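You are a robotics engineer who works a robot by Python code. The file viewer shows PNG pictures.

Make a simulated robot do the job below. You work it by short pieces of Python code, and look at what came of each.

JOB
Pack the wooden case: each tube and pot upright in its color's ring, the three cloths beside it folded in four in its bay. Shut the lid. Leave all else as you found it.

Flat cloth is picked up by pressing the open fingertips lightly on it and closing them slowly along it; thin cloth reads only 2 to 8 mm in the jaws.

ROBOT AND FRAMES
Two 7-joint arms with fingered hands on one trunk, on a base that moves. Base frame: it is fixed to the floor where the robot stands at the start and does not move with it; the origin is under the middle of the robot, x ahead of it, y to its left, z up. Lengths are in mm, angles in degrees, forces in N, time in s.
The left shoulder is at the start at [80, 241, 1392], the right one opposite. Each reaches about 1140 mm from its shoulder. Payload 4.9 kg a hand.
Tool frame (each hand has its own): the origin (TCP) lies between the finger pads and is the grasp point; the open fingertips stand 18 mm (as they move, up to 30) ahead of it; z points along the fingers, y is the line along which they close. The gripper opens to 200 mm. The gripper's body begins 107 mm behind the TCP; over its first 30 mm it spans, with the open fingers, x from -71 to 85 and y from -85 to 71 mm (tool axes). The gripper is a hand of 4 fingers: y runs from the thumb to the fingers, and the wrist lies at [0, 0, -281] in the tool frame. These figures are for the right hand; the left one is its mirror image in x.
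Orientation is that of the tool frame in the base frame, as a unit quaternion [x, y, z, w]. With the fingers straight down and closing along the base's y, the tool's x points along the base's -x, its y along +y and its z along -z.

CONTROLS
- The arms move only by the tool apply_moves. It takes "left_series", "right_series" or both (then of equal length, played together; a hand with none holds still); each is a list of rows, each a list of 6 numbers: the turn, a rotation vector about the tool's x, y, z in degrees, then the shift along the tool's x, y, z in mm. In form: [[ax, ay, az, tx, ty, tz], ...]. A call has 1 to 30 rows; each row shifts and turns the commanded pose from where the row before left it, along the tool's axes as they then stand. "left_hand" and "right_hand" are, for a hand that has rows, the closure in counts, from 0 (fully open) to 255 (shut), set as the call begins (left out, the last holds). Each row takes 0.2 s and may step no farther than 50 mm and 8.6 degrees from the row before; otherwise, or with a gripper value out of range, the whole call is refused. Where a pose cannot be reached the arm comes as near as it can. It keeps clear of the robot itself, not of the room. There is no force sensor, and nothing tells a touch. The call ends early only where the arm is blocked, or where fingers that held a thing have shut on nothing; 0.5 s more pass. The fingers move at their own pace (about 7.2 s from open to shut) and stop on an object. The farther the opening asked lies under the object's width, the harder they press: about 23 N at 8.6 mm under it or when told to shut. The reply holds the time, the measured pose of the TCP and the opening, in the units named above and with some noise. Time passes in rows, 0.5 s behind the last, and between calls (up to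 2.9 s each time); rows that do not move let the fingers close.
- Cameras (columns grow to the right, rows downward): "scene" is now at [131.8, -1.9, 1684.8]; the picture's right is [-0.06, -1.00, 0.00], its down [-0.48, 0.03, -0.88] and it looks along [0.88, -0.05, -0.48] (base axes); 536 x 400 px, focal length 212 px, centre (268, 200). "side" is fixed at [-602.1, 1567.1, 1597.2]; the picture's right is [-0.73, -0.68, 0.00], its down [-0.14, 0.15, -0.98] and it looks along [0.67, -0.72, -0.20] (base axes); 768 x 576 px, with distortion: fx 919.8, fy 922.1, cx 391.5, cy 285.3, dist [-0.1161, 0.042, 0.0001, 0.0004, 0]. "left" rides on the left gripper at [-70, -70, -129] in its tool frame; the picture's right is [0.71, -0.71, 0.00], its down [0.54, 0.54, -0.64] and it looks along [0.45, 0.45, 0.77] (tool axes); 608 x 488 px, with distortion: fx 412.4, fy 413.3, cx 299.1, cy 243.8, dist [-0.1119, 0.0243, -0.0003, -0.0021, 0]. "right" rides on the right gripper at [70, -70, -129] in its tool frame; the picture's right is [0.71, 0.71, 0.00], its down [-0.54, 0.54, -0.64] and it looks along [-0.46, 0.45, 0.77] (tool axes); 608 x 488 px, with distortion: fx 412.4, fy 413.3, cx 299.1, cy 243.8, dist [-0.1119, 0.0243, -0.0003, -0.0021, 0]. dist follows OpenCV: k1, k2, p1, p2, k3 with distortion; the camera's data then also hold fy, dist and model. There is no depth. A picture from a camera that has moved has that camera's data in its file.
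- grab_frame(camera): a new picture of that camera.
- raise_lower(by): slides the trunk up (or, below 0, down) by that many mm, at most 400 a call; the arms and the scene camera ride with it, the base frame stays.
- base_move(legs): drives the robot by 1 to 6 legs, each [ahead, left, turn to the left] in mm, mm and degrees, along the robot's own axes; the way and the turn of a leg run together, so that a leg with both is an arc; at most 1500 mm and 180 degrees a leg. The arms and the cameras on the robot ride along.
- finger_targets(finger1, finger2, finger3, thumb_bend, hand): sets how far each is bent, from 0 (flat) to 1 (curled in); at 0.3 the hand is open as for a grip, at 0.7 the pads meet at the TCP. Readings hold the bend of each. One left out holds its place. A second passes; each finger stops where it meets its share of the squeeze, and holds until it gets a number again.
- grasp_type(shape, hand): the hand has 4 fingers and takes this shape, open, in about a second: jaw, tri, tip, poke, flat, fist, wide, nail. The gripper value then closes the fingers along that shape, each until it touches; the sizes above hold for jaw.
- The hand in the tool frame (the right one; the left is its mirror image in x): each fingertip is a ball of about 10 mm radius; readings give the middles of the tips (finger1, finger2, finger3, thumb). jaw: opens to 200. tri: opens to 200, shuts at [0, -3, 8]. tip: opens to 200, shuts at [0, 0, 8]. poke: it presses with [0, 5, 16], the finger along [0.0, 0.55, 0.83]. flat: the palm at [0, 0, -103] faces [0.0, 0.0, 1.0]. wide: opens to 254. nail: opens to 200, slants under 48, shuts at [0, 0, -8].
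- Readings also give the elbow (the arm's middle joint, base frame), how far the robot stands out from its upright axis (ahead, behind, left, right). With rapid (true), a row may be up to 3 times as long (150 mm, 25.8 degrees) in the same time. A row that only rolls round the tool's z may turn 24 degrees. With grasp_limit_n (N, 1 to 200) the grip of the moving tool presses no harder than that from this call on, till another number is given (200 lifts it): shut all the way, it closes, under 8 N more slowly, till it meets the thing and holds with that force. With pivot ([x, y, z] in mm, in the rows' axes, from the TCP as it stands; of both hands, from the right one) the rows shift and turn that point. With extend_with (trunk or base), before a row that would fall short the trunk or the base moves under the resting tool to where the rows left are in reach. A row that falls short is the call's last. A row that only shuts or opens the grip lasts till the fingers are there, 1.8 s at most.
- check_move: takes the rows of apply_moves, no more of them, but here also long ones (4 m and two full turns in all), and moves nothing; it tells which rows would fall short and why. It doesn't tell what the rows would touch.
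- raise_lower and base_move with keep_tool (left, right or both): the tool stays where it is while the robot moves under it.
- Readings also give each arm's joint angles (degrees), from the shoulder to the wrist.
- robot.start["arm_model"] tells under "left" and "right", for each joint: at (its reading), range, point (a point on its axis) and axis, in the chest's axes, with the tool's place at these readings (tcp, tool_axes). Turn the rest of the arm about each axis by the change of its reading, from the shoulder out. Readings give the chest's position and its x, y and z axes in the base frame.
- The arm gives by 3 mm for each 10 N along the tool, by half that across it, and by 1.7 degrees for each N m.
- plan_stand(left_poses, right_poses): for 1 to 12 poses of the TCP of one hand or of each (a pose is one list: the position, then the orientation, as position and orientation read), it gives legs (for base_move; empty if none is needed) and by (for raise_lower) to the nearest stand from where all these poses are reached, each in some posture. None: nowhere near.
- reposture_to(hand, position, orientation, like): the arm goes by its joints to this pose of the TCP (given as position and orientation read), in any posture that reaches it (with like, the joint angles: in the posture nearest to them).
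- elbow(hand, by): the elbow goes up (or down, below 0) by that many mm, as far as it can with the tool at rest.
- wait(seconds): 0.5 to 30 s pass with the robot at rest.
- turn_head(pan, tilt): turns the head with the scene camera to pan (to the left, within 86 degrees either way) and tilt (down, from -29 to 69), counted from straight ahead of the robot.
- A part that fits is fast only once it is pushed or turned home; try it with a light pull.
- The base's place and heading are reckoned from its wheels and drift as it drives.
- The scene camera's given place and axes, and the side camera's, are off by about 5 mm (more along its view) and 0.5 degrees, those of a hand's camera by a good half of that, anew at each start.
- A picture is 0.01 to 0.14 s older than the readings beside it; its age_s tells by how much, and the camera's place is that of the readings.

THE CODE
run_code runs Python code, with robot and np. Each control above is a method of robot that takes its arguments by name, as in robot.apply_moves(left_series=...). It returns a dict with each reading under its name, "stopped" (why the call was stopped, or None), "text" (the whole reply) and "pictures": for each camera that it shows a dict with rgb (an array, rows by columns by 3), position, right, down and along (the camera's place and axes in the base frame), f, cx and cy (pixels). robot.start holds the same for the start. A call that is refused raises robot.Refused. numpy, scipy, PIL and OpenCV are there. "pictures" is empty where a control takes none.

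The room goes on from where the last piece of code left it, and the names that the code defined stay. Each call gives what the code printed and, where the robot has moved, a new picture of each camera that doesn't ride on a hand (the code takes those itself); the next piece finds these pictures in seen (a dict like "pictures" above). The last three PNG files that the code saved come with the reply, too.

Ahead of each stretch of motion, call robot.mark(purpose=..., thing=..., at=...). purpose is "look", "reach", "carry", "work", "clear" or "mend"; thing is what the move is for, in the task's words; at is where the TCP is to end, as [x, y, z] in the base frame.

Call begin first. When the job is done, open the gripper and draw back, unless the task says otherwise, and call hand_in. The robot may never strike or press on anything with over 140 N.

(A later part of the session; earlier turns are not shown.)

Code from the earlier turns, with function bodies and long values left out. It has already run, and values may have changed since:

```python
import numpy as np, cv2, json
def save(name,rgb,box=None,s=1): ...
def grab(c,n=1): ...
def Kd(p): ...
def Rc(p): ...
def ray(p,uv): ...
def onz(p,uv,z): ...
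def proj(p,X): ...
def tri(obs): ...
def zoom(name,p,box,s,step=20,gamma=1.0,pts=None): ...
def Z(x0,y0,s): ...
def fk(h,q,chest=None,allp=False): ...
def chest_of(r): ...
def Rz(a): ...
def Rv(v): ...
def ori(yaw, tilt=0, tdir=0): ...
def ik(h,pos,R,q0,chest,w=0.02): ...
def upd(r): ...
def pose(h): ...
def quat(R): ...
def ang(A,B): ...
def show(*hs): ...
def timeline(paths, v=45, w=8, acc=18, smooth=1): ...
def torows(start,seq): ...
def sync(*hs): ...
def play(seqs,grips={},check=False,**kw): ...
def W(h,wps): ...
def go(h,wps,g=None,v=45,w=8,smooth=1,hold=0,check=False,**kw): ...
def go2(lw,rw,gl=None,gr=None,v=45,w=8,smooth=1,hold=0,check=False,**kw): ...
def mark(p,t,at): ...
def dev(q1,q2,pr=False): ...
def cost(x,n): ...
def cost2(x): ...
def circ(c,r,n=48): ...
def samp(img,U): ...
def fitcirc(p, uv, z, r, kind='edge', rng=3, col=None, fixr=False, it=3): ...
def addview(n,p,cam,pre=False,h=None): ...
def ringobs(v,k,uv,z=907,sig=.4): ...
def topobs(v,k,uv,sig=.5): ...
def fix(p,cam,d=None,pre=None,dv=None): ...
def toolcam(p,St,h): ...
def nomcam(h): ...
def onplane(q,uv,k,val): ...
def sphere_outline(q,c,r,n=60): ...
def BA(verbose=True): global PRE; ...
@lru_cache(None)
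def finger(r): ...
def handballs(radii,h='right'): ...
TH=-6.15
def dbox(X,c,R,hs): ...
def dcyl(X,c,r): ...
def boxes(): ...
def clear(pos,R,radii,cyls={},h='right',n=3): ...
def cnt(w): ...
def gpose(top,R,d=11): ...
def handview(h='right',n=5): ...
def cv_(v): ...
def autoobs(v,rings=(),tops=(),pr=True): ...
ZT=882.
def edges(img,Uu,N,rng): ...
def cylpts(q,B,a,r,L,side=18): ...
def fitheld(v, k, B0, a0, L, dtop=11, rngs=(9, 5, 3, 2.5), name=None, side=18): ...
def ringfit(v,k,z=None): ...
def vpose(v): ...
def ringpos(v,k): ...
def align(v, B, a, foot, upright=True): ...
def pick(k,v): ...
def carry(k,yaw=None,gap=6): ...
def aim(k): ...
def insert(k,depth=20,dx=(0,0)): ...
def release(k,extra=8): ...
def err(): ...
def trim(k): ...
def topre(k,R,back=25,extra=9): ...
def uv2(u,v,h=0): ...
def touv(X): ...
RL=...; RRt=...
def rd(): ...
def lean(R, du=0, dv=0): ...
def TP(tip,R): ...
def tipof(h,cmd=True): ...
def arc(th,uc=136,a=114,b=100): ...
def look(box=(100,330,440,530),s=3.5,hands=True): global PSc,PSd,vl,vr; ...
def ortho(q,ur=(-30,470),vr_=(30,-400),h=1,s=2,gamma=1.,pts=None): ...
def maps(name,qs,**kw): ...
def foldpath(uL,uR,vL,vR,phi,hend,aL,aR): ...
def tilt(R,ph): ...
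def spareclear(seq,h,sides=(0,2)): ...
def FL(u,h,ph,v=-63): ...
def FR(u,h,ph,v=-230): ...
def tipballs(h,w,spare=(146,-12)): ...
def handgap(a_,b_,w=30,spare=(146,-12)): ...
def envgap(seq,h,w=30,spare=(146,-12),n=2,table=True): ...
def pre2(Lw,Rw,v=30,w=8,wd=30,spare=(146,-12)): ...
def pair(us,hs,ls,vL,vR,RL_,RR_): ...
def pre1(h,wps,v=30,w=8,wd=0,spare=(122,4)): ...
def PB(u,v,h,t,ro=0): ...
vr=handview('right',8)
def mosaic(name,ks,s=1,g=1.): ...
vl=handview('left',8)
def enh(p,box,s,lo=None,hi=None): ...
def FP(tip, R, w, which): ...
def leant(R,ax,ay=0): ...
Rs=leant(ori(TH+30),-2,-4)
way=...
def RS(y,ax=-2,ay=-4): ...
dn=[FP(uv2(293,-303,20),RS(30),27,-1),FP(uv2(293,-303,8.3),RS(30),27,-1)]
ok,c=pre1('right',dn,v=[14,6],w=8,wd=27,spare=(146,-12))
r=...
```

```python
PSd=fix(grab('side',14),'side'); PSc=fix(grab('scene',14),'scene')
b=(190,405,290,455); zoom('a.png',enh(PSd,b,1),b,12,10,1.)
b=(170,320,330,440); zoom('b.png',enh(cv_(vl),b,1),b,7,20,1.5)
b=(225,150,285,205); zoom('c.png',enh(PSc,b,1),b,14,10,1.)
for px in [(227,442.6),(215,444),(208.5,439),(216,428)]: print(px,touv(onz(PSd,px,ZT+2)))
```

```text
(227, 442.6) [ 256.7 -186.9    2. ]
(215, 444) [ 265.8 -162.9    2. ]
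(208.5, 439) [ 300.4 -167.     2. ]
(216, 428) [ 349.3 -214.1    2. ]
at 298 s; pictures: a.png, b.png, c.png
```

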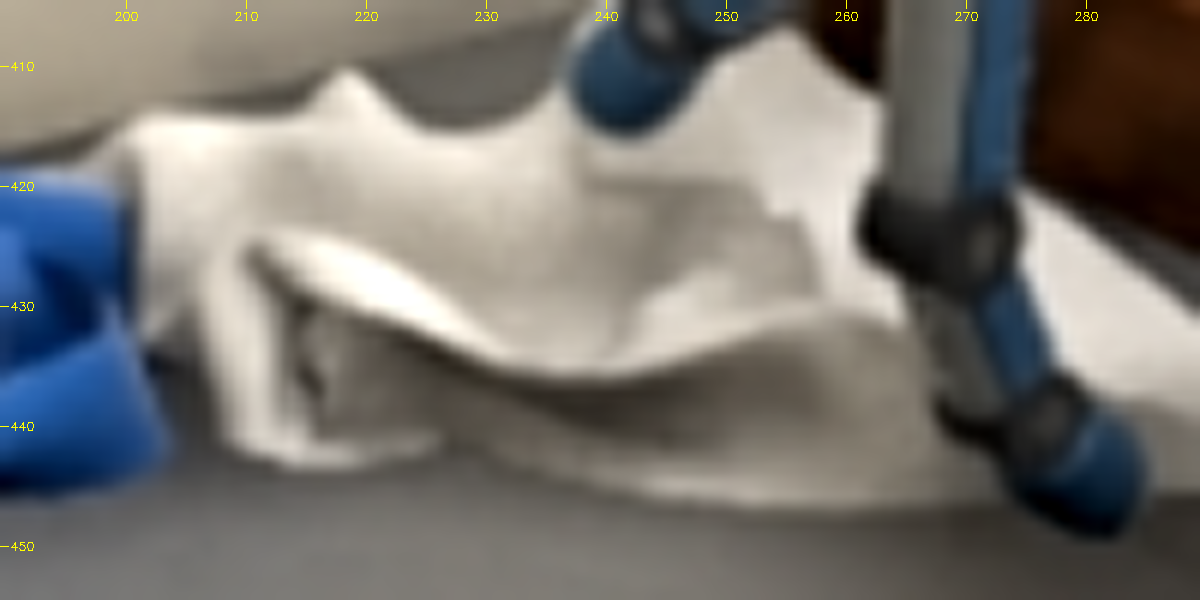

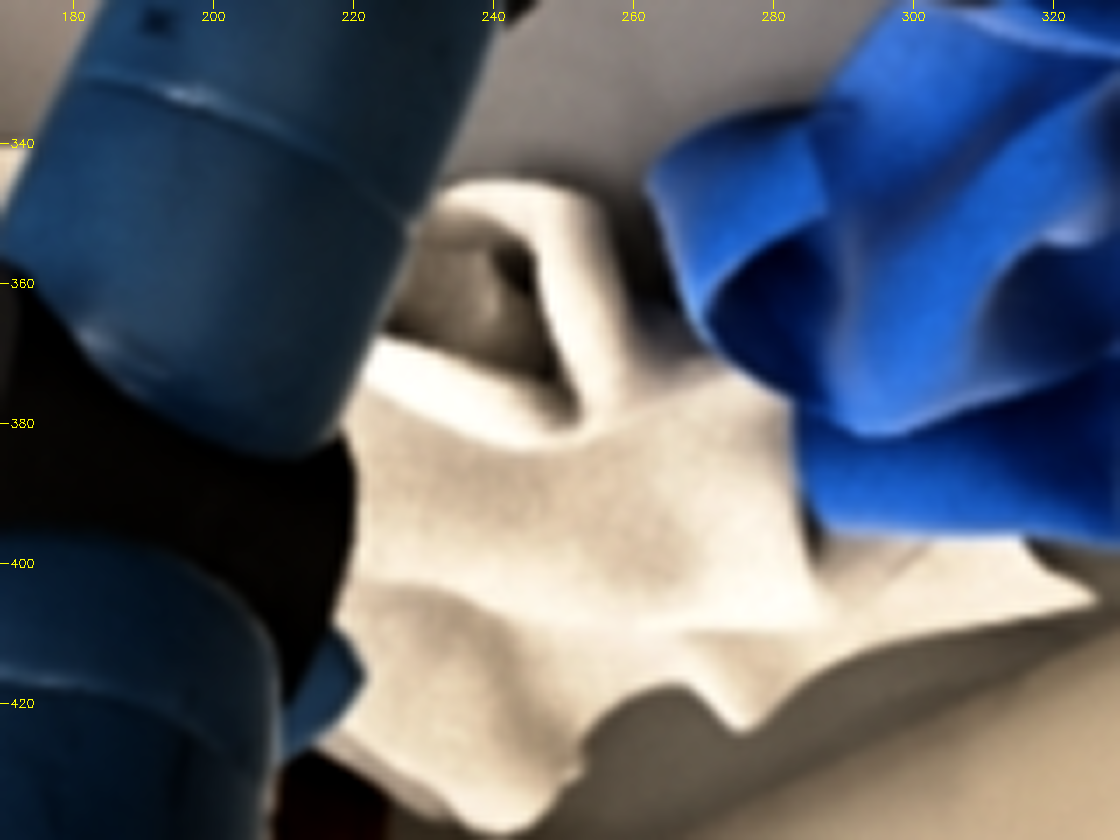

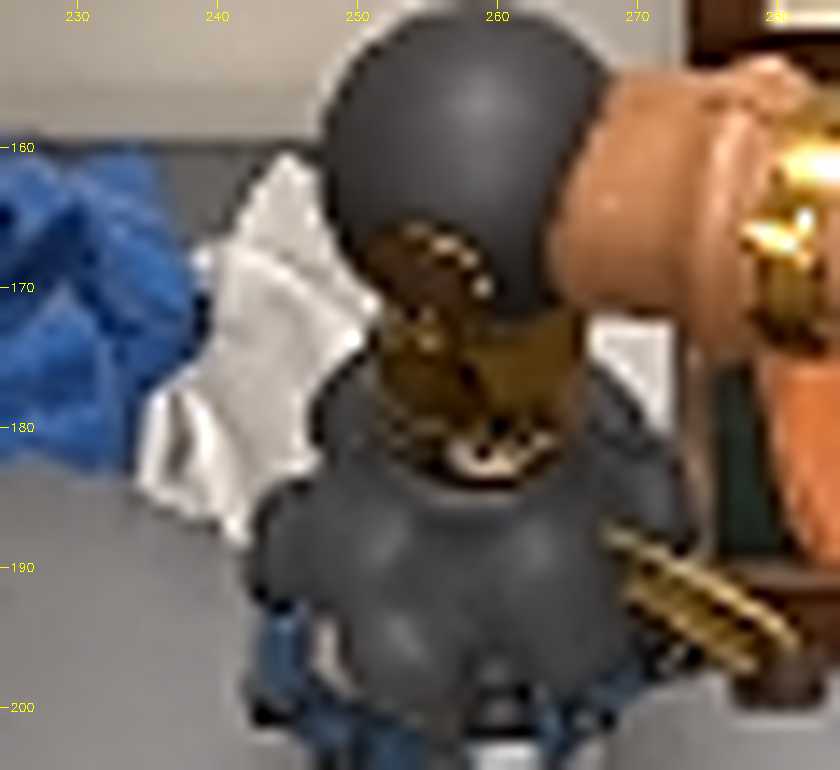

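```python
sync()
RLp=leant(ori(TH+270),2,0)
for ax in (-2,2):
    R=leant(ori(TH+270),ax,0); p,_=FP(uv2(271,-172,9),R,27,1)
    print(ax,[touv(p+R@t).round(0).tolist() for t in np.array([[146,0,-13],[0,23,7.4],[-146,0,-13],[0,-23,7.4]])])
Lw=[TP(uv2(140,10,140),ori(TH+205)),TP(uv2(185,-100,90),ori(TH+250)),FP(uv2(236,-155,38),RLp,27,1)]
Rw=[TP(uv2(145,-300,45),ori(TH+6)),TP(uv2(115,-335,58),ori(TH)),TP(uv2(105,-350,60),ori(TH))]
print(pre2(Lw,Rw,v=35,w=8,wd=42))
print(handgap([FP(uv2(271,-172,9),RLp,27,1)],[Rw[-1]],42,(146,-12)))
```

```text
-2 [[248.0, -26.0, 29.0], [271.0, -172.0, 9.0], [248.0, -318.0, 29.0], [225.0, -172.0, 7.0]]
2 [[249.0, -26.0, 30.0], [271.0, -172.0, 9.0], [249.0, -318.0, 30.0], [225.0, -172.0, 11.0]]
hands 12.7 L [('shelf', 28.1), ('left', 41.8)] R [('shelf', 5.6), ('left', 20.0)]
13 ['every row is in reach']
True
34.8
at 298 s; pictures: scene, side
```

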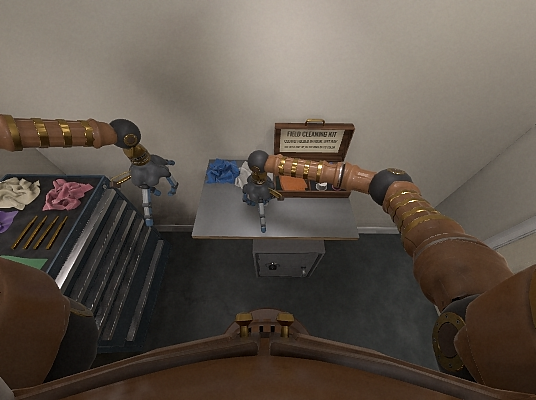

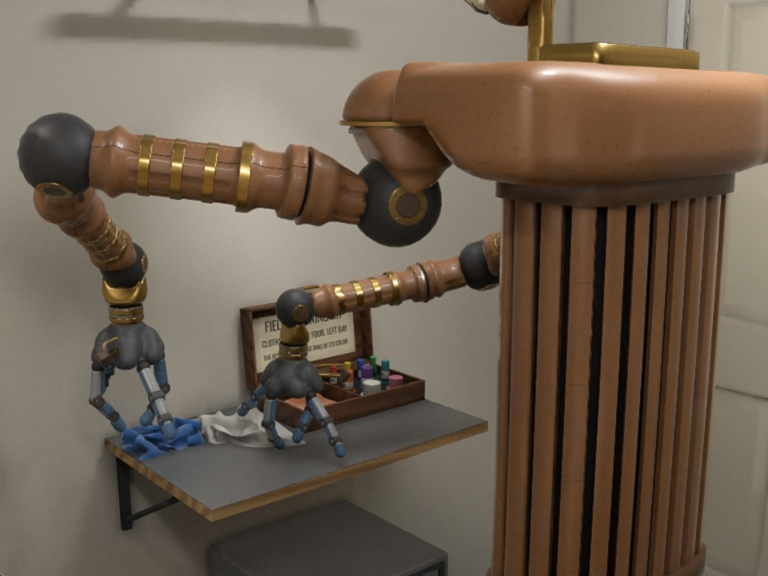

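```python
Lw=[TP(uv2(122,60,148),ori(TH+192)),TP(uv2(150,0,135),ori(TH+212)),TP(uv2(190,-100,90),ori(TH+252)),FP(uv2(238,-152,38),RLp,27,1)]
Rw=[TP(uv2(158,-284,32),ori(TH+8)),TP(uv2(135,-315,52),ori(TH+4)),TP(uv2(105,-355,62),ori(TH)),TP(uv2(100,-365,62),ori(TH))]
if pre2(Lw,Rw,v=35,w=8,wd=42):
    mark('reach','white cloth',Lw[-1][0]); r=go2(Lw,Rw,gr=cnt(42),v=35,w=8); rd(); show('left')
    look((150,330,370,500),5)
    maps('b.png',[cv_(vl),cv_(vr)],ur=(120,450),vr_=(-110,-370),h=2,s=2.4,gamma=1.3)
```

```text
hands 37.1 L [('shelf', 28.1), ('left', 44.7)] R [('shelf', 7.2), ('left', 20.9)]
13 ['every row is in reach']
left uv [ 216.5 -152.3   46.1] dz -0.1 w 27.3 tips [ 0.1 22.8  8. ] [  0.2 -22.8   7.3] low [27.4 29.6] t 301.7
right uv [  98.5 -364.3   67.8] dz -2.2 w 41.0 tips [ 0.6 30.5  8. ] [  0.6 -31.2   8.1] low [50.  49.5] t 301.7
left [870.8 503.8 928.1] z [-0.032, 0.006, -0.999] yaw -96.2 w 27.3 q [32.0, 87.0, -119.4, 87.1, 89.6, -61.6, 55.5] t 301.7
at 302 s; pictures: scene, side, a.png, c.png, b.png
```

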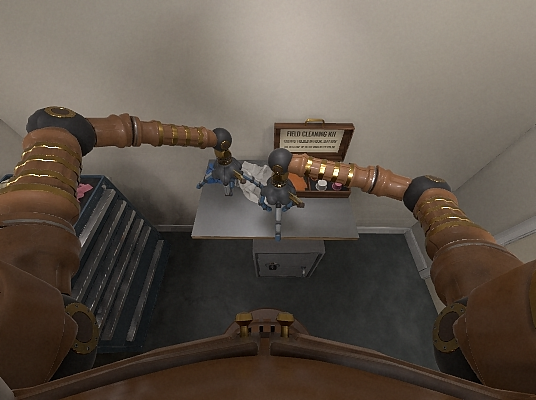

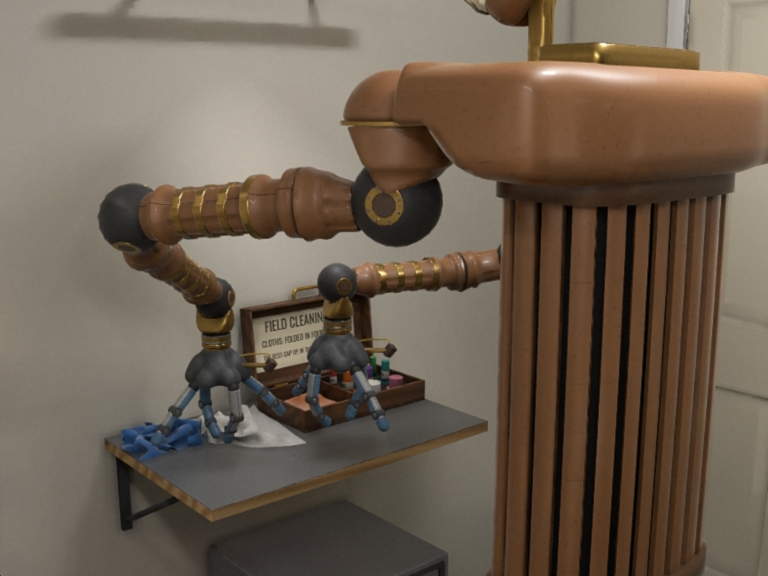

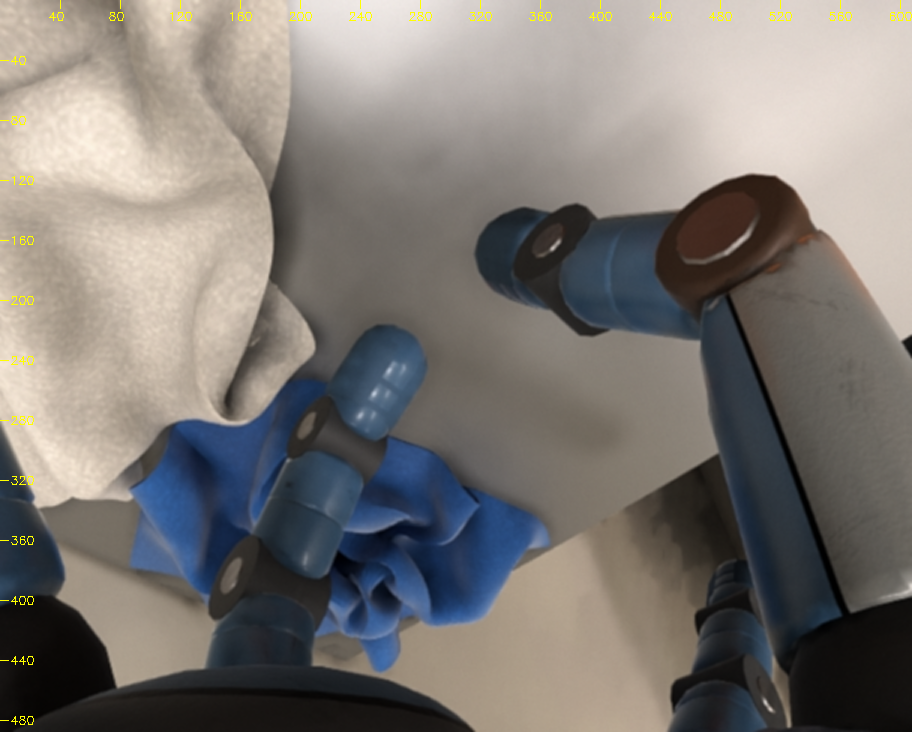

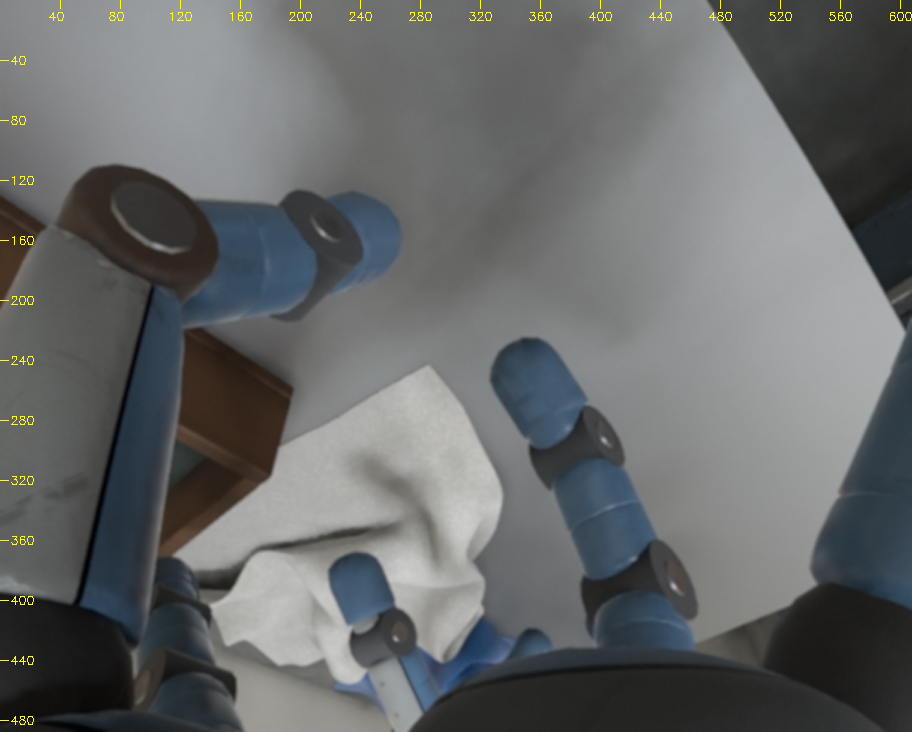

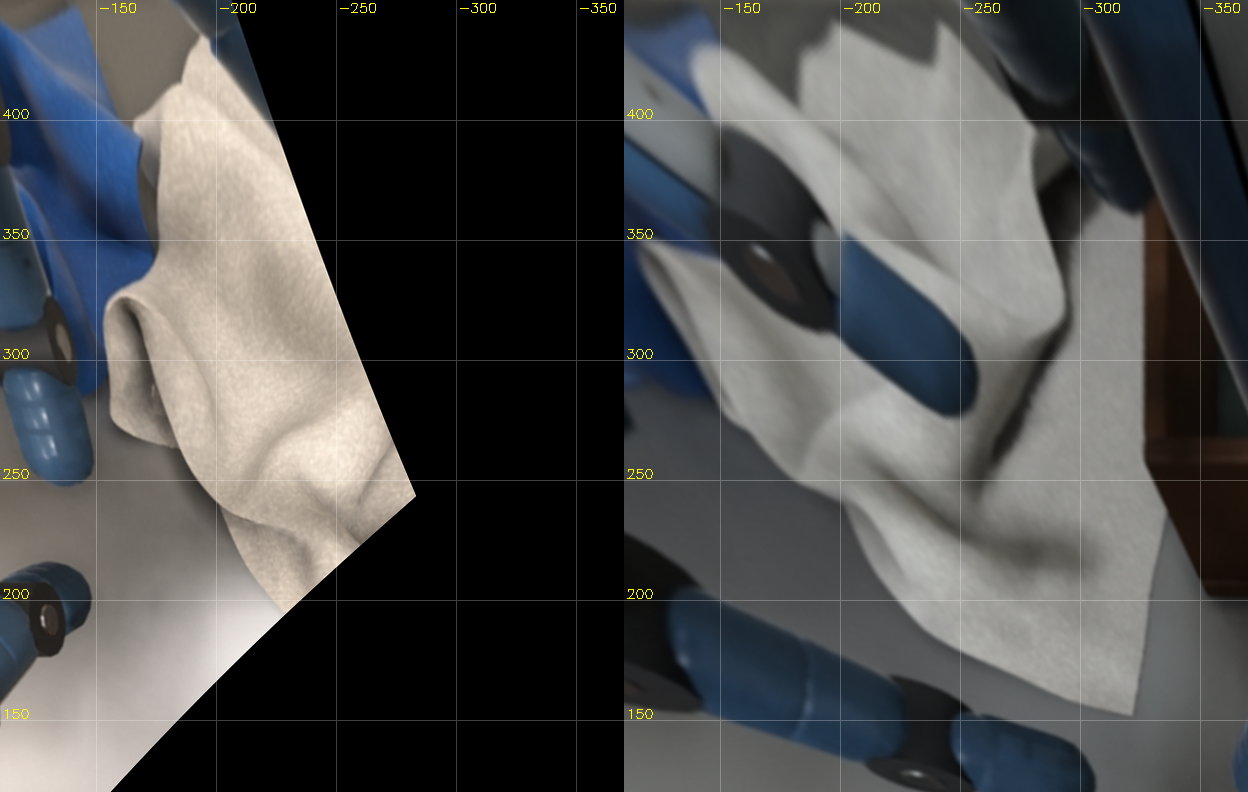

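```python
vl=handview('left',10); P=cv_(vl)
b=(120,150,250,300); zoom('a.png',enh(P,b,1),b,7,10,1.3,pts=[uv2(272,-171,1),uv2(276,-174,1)])
maps('b.png',[P],ur=(240,340),vr_=(-130,-230),h=1,s=8,gamma=1.4)
```

```text
at 302 s; pictures: a.png, b.png
```

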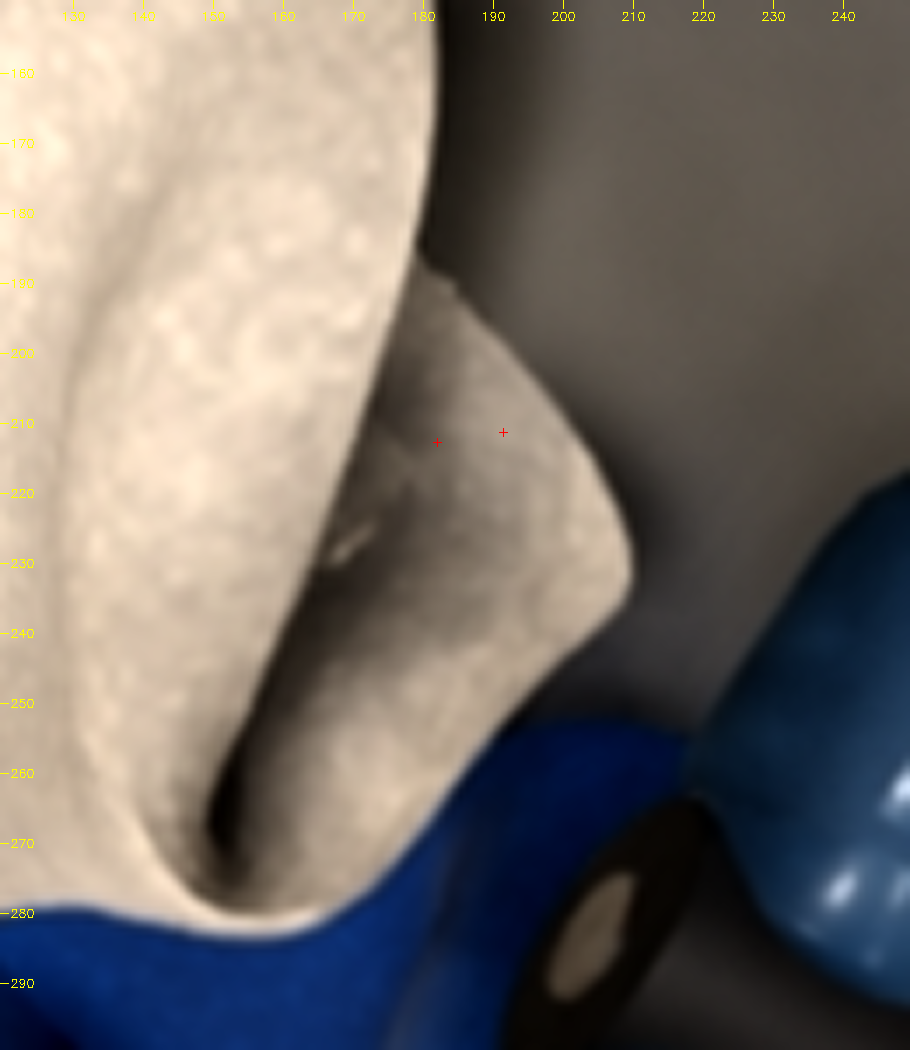

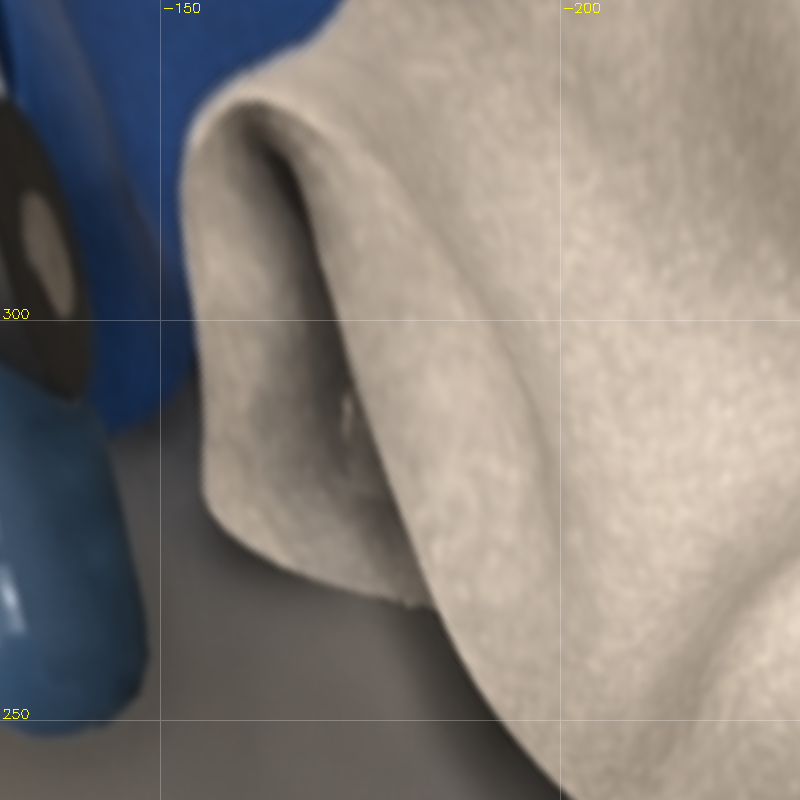

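```python
def LS(y): return leant(ori(TH+y),2,0)
dn=[FP(uv2(257,-160,17),LS(270),27,1),FP(uv2(272,-166,13),LS(270),27,1),FP(uv2(274,-166,8.0),LS(270),27,1)]
ok,c=pre1('left',dn,v=[16,10,4],w=8,wd=27,spare=(146,-12))
if ok:
    mark('reach','white cloth',dn[-1][0]); r=go('left',dn,v=[16,10,4]); rd()
    v1=handview('left',2); zoom('d.png',cv_(v1),(0,0,608,488),1.3,40,1.3)
    sl=[FP(uv2(240,-135,8.0),LS(264),27,1),FP(uv2(150,-62,8.0),LS(218),27,1)]
    ok,c=pre1('left',sl,v=16,w=6,wd=27,spare=(146,-12))
    if ok and not r['stopped']:
        mark('work','white cloth',sl[-1][0]); r=go('left',sl,v=16,w=6); rd()
    look((130,330,370,510),4.5); maps('c.png',[cv_(vl),cv_(vr)],ur=(70,450),vr_=(-10,-370),h=2,s=1.8,gamma=1.3)
```

```text
6 hands 49.5 [('shelf', -1.6), ('left', 29.9), ('front', 41.4)] ['every row is in reach']
left uv [ 252.7 -165.9   17. ] dz 0.8 w 27.3 tips [ 0.2 22.1  7.1] [  0.2 -22.8   7.3] low [-0.8  0.4] t 303.4
right uv [  98.4 -364.8   68. ] dz -2.0 w 41.0 tips [ 0.6 30.5  8. ] [  0.6 -31.2   8.1] low [50.2 49.7] t 303.4
12 hands 56.5 [('shelf', -1.6), ('left', 35.4), ('front', 45.7)] ['every row is in reach']
left uv [137.3 -45.6  17. ] dz 0.8 w 27.8 tips [ 0.4 21.5  8.6] [  0.2 -22.8   7.3] low [-2.2  0.3] t 306.1
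right uv [  98.5 -364.3   68.1] dz -1.9 w 41.0 tips [ 0.6 30.5  8. ] [  0.6 -31.2   8.1] low [50.3 49.8] t 306.1
at 306 s; pictures: scene, side, b.png, a.png, c.png
```

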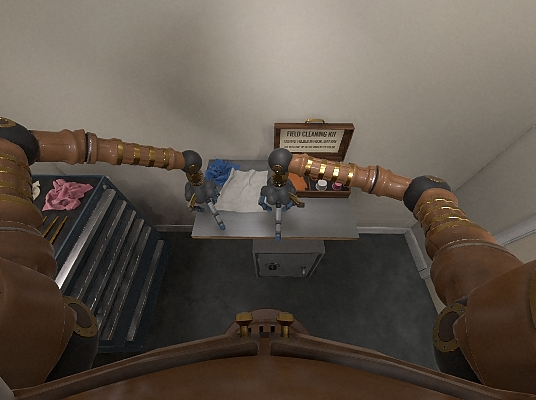

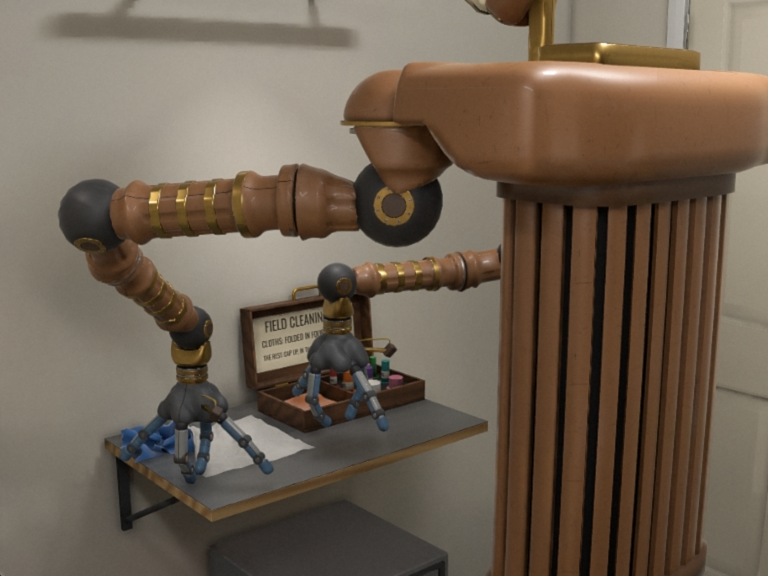

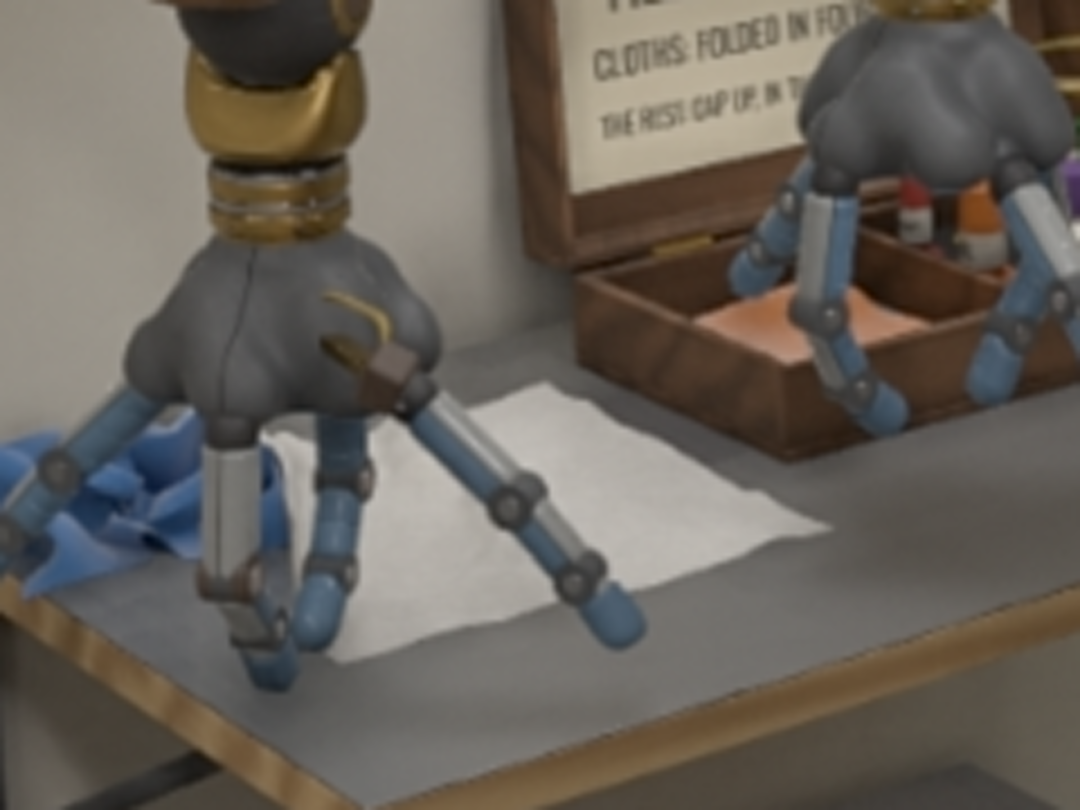

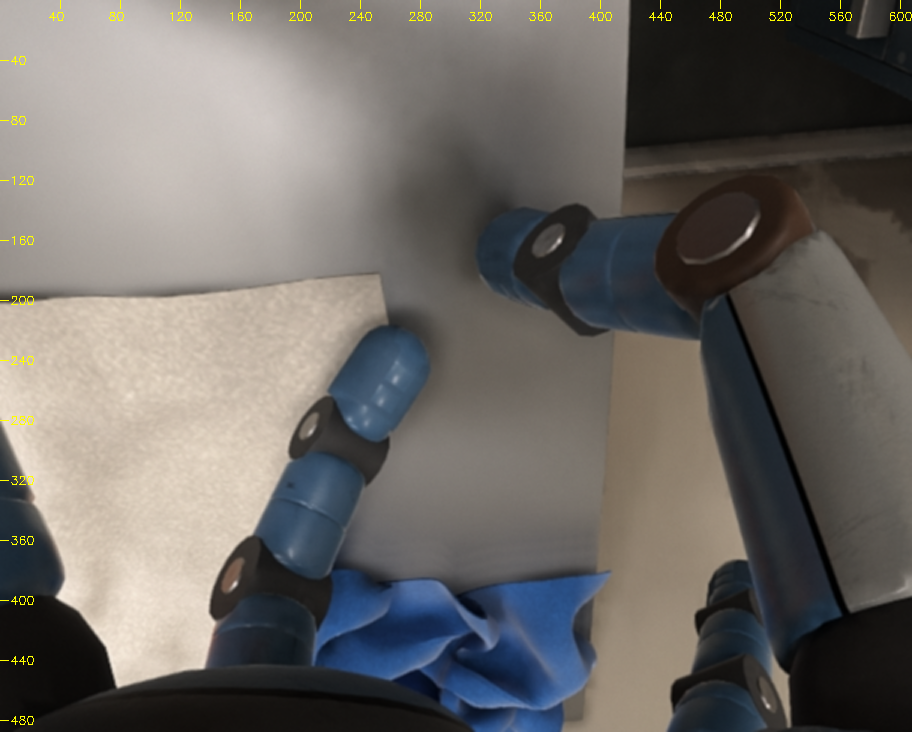

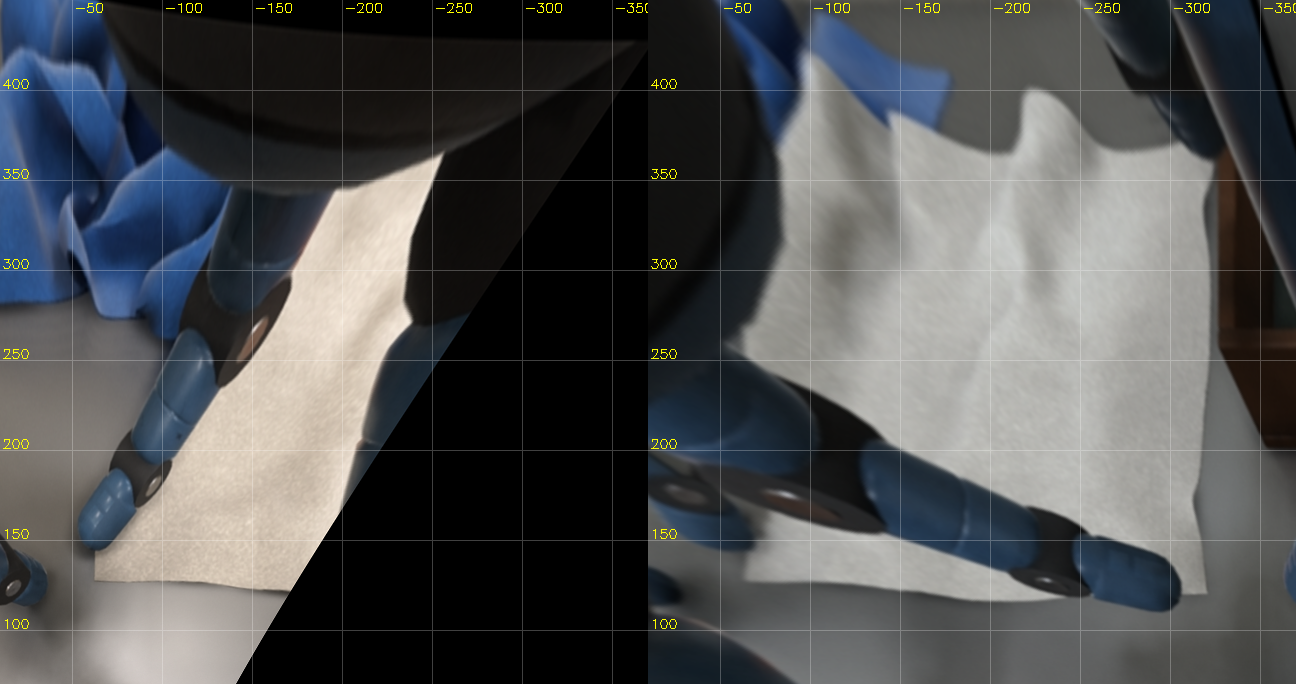

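```python
vl=handview('left',6); vr=handview('right',6); PL_,PR_=cv_(vl),cv_(vr)
maps('a.png',[PL_,PR_],ur=(100,200),vr_=(-40,-160),h=1,s=5,gamma=1.5)
maps('b.png',[PR_,PSd],ur=(100,200),vr_=(-220,-340),h=1,s=5,gamma=1.2)
maps('c.png',[PR_,PSd],ur=(90,420),vr_=(-30,-360),h=1,s=2,gamma=1.5)
for w_,d,l in [(40,185,0),(40,179,0),(20,165,2),(0,145,4),(0,140,4),(0,140,8),(0,135,8),(0,135,12)]:
    a=TP(uv2(130,-190+d/2,9),lean(RL,0,l)); b=TP(uv2(130,-190-d/2,9),lean(RRt,0,-l)); print(w_,d,l,handgap([a],[b],w_,(130,0)))
```

```text
40 185 0 22.4
40 179 0 16.4
20 165 2 22.8
0 145 4 19.8
0 140 4 14.8
0 140 8 30.0
0 135 8 25.0
0 135 12 34.0
at 306 s; pictures: a.png, b.png, c.png
```

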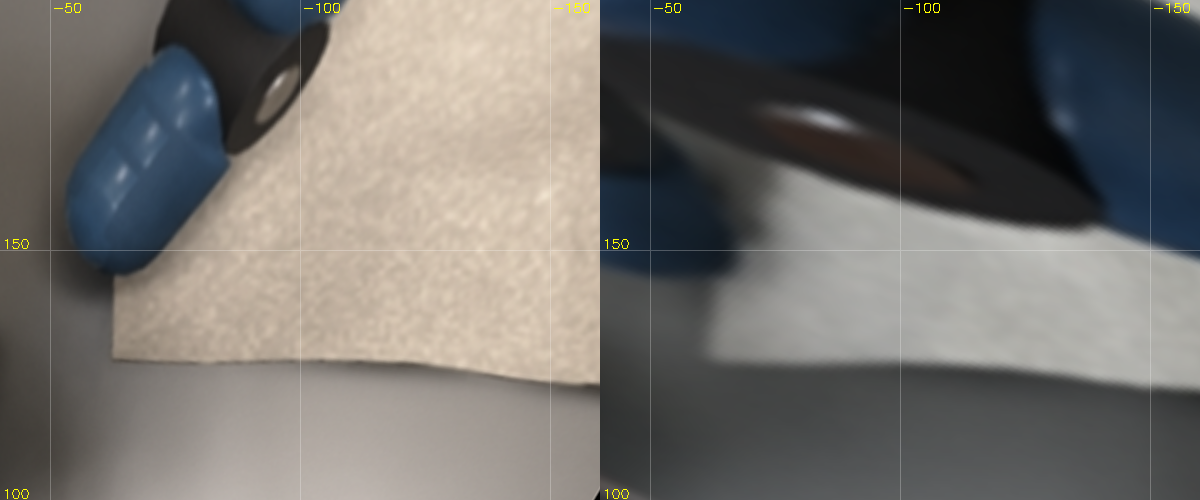

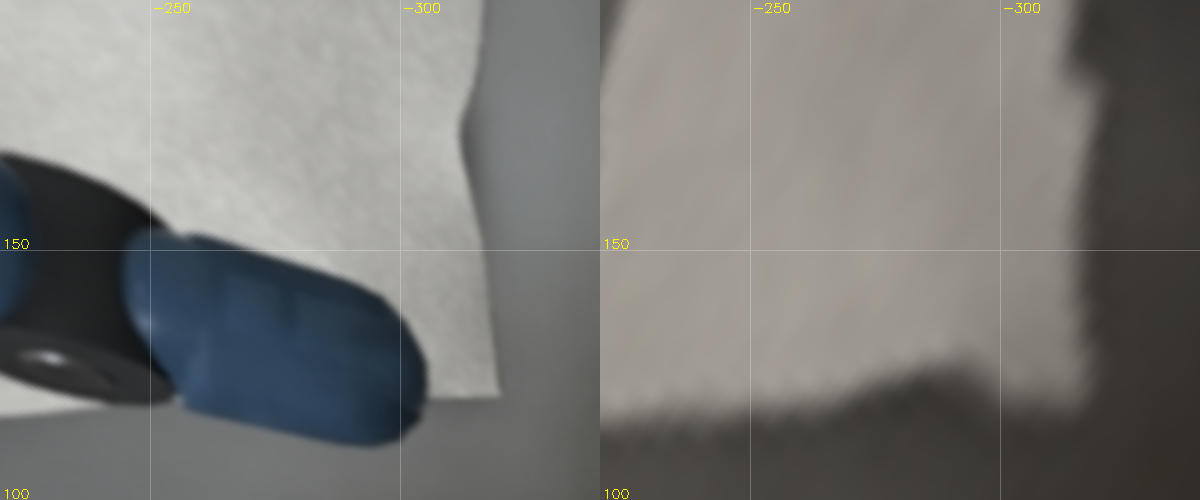

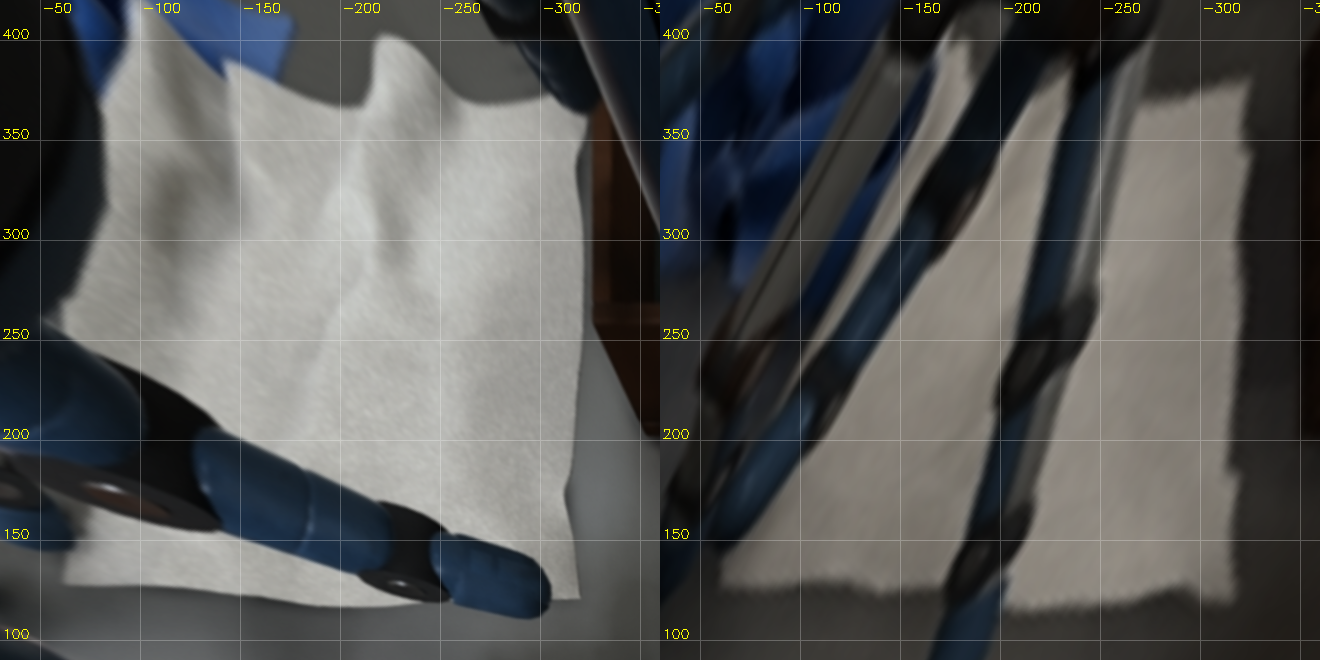

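```python
sync()
cL=np.array([135.5,-99.5]); cR=np.array([128,-282.5])
RLw=ori(TH+179); RRw=ori(TH-1)
p0=touv(tipof('left'))
Lw=[TP(uv2(p0[0],p0[1]-3,22),ori(TH+212)),TP(uv2(136,-85,26),ori(TH+188)),TP(uv2(*cL,19),RLw),TP(uv2(*cL,8.2),RLw)]
Rw=[TP(uv2(108,-340,50),ori(TH)),TP(uv2(123,-298,30),RRw),TP(uv2(*cR,19),RRw),TP(uv2(*cR,8.8),RRw)]
if pre2(Lw,Rw,v=[22,22,16,5],w=8,wd=41):
    mark('reach','white cloth',Rw[-1][0]); r=go2(Lw,Rw,gl=cnt(41),v=[22,22,16,5],w=8); rd()
    look((130,330,370,510),4.5)
```

```text
hands 20.0 L [('shelf', -0.8), ('wall', 169.1)] R [('shelf', -0.2), ('left', 13.9)]
9 ['every row is in reach']
left uv [134.7 -99.2  16.9] dz 0.7 w 42.4 tips [ 0.2 29.9  7.4] [  0.  -30.3   8. ] low [-0.5 -1.1] t 308.2
right uv [ 128.6 -282.1   17.8] dz 1.0 w 41.6 tips [ 0.6 30.5  8. ] [ -0.4 -29.    7.7] low [-0.2  0.1] t 308.2
at 308 s; pictures: scene, side, b.png, a.png, c.png
```

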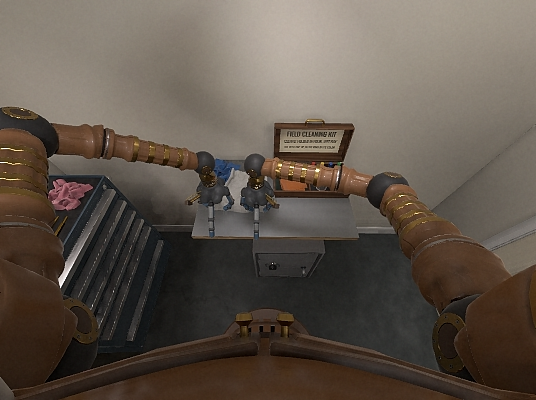

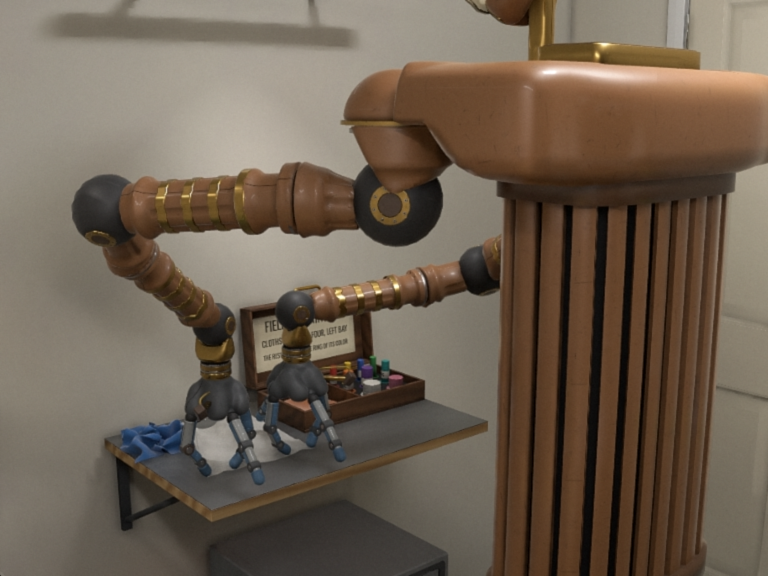

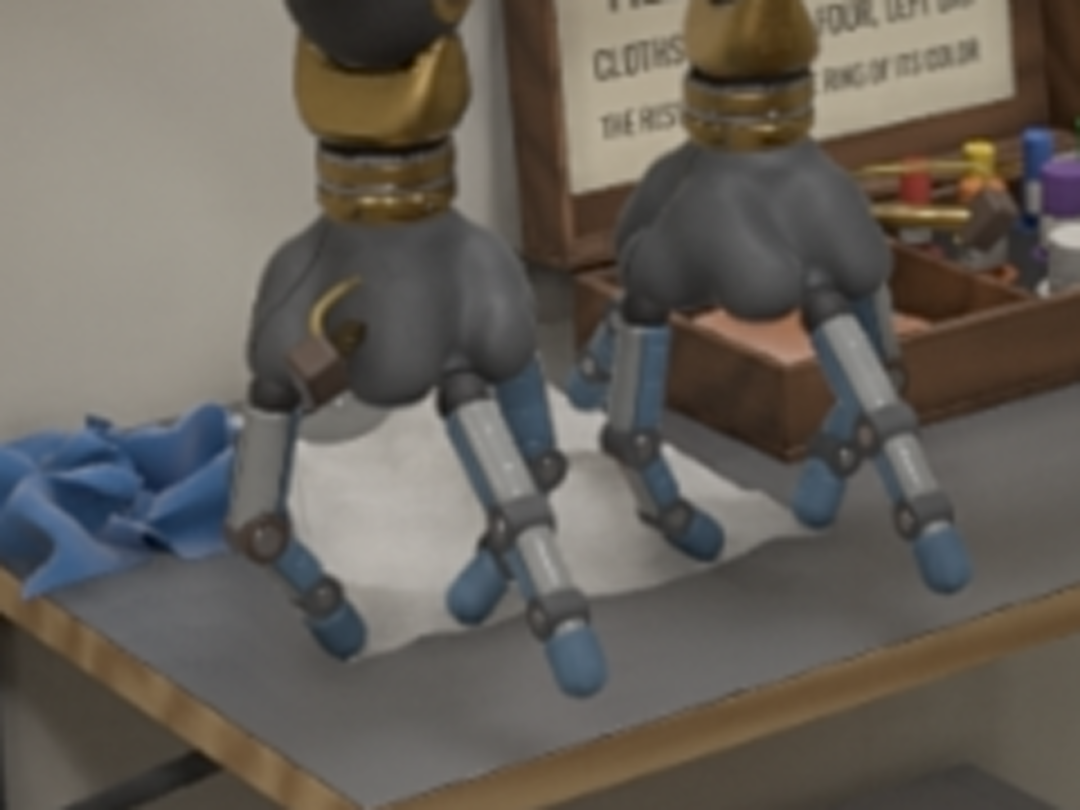

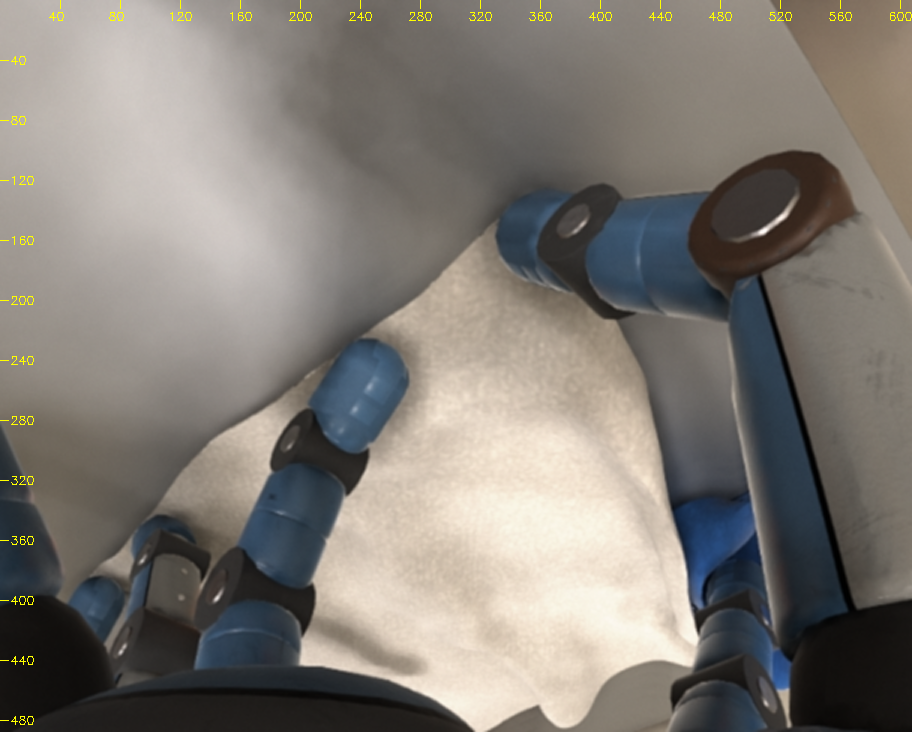

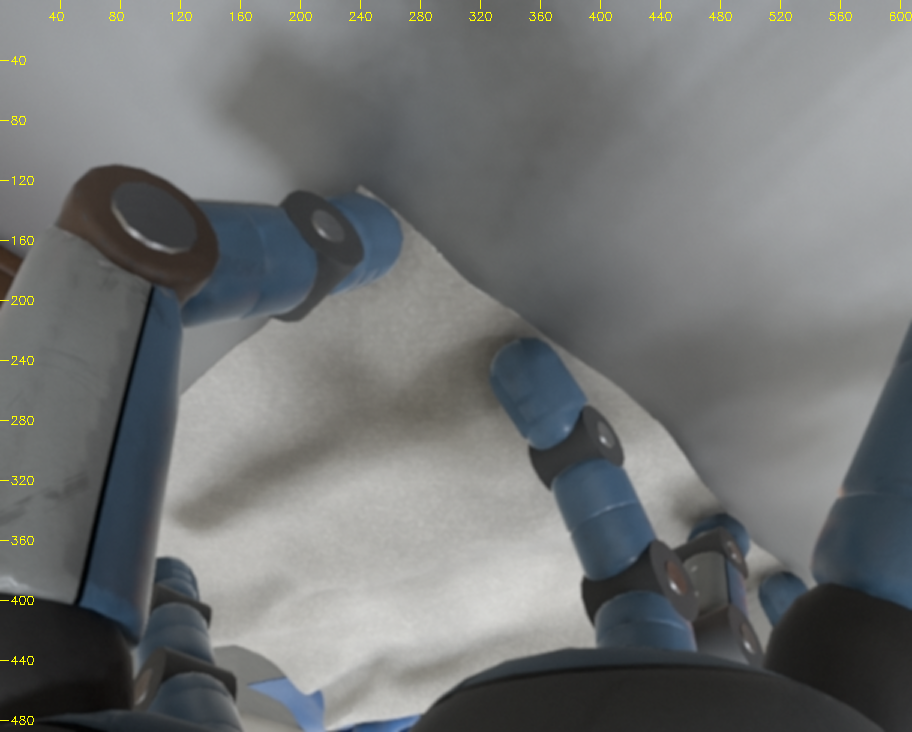

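```python
def LR(uL,uR,h,d,l,vc=-191,hL=None,yl=179,yr=-1):
    return TP(uv2(uL,vc+d/2,h if hL is None else hL),lean(ori(TH+yl),0,l)),TP(uv2(uR,vc-d/2,h),lean(ori(TH+yr),0,-l))
def both(ws): return [w[0] for w in ws],[w[1] for w in ws]
ws=[LR(135.5,128,7.8,177,0.3),LR(135,128.3,7.8,159,1.8),LR(134.5,128.6,8.0,141,4.5)]
Lw,Rw=both(ws)
a_,b_=timeline([W('left',Lw),W('right',Rw)],3.05,8)
print(len(a_),[handgap([a_[i]],[b_[i]],max(0,42-5.6*(i+0.5)),(140,-8)) for i in range(len(a_))])
mark('reach','white cloth',Rw[-1][0]); r=go2(Lw,Rw,gl=255,gr=255,v=3.05,hold=2); rd()
v1,v2=handview('left',1),handview('right',1)
if not r['stopped']:
    Lw,Rw=both([LR(134,130,25,141,5.5),LR(136,134,60,141,6)])
    mark('carry','white cloth',Rw[-1][0]); r=go2(Lw,Rw,v=[8,16]); rd()
look((130,300,370,510),4.5,hands=False); vl,vr=handview('left',2),handview('right',2); mosaic('a.png',[v1,v2,vl,vr],1,1.3)
```

```text
8 [np.float64(18.8), np.float64(18.1), np.float64(17.6), np.float64(17.4), np.float64(17.6), np.float64(18.6), np.float64(19.2), np.float64(18.3)]
left uv [ 134.1 -118.4   20.4] dz 4.4 w 0.0 tips [ 0.4  8.9 11.8] [ 0.1 -8.1 11. ] low [-0.7 -1.1] t 310.7
right uv [ 130.3 -262.8   18.9] dz 2.9 w 0.0 tips [ 0.1 11.1 10.3] [ 0.2 -7.6  9.1] low [-0.5 -0.8] t 310.7
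left uv [ 135.3 -118.3   66.5] dz -1.5 w 0.0 tips [ 0.4  8.9 11.8] [ 0.1 -8.1 11. ] low [45.7 44.7] t 312.6
right uv [ 135.  -262.8   67.3] dz -0.7 w 0.0 tips [ 0.1 11.1 10.3] [ 0.2 -7.6  9.1] low [48.2 47.5] t 312.6
at 313 s; pictures: scene, side, b.png, a.png
```

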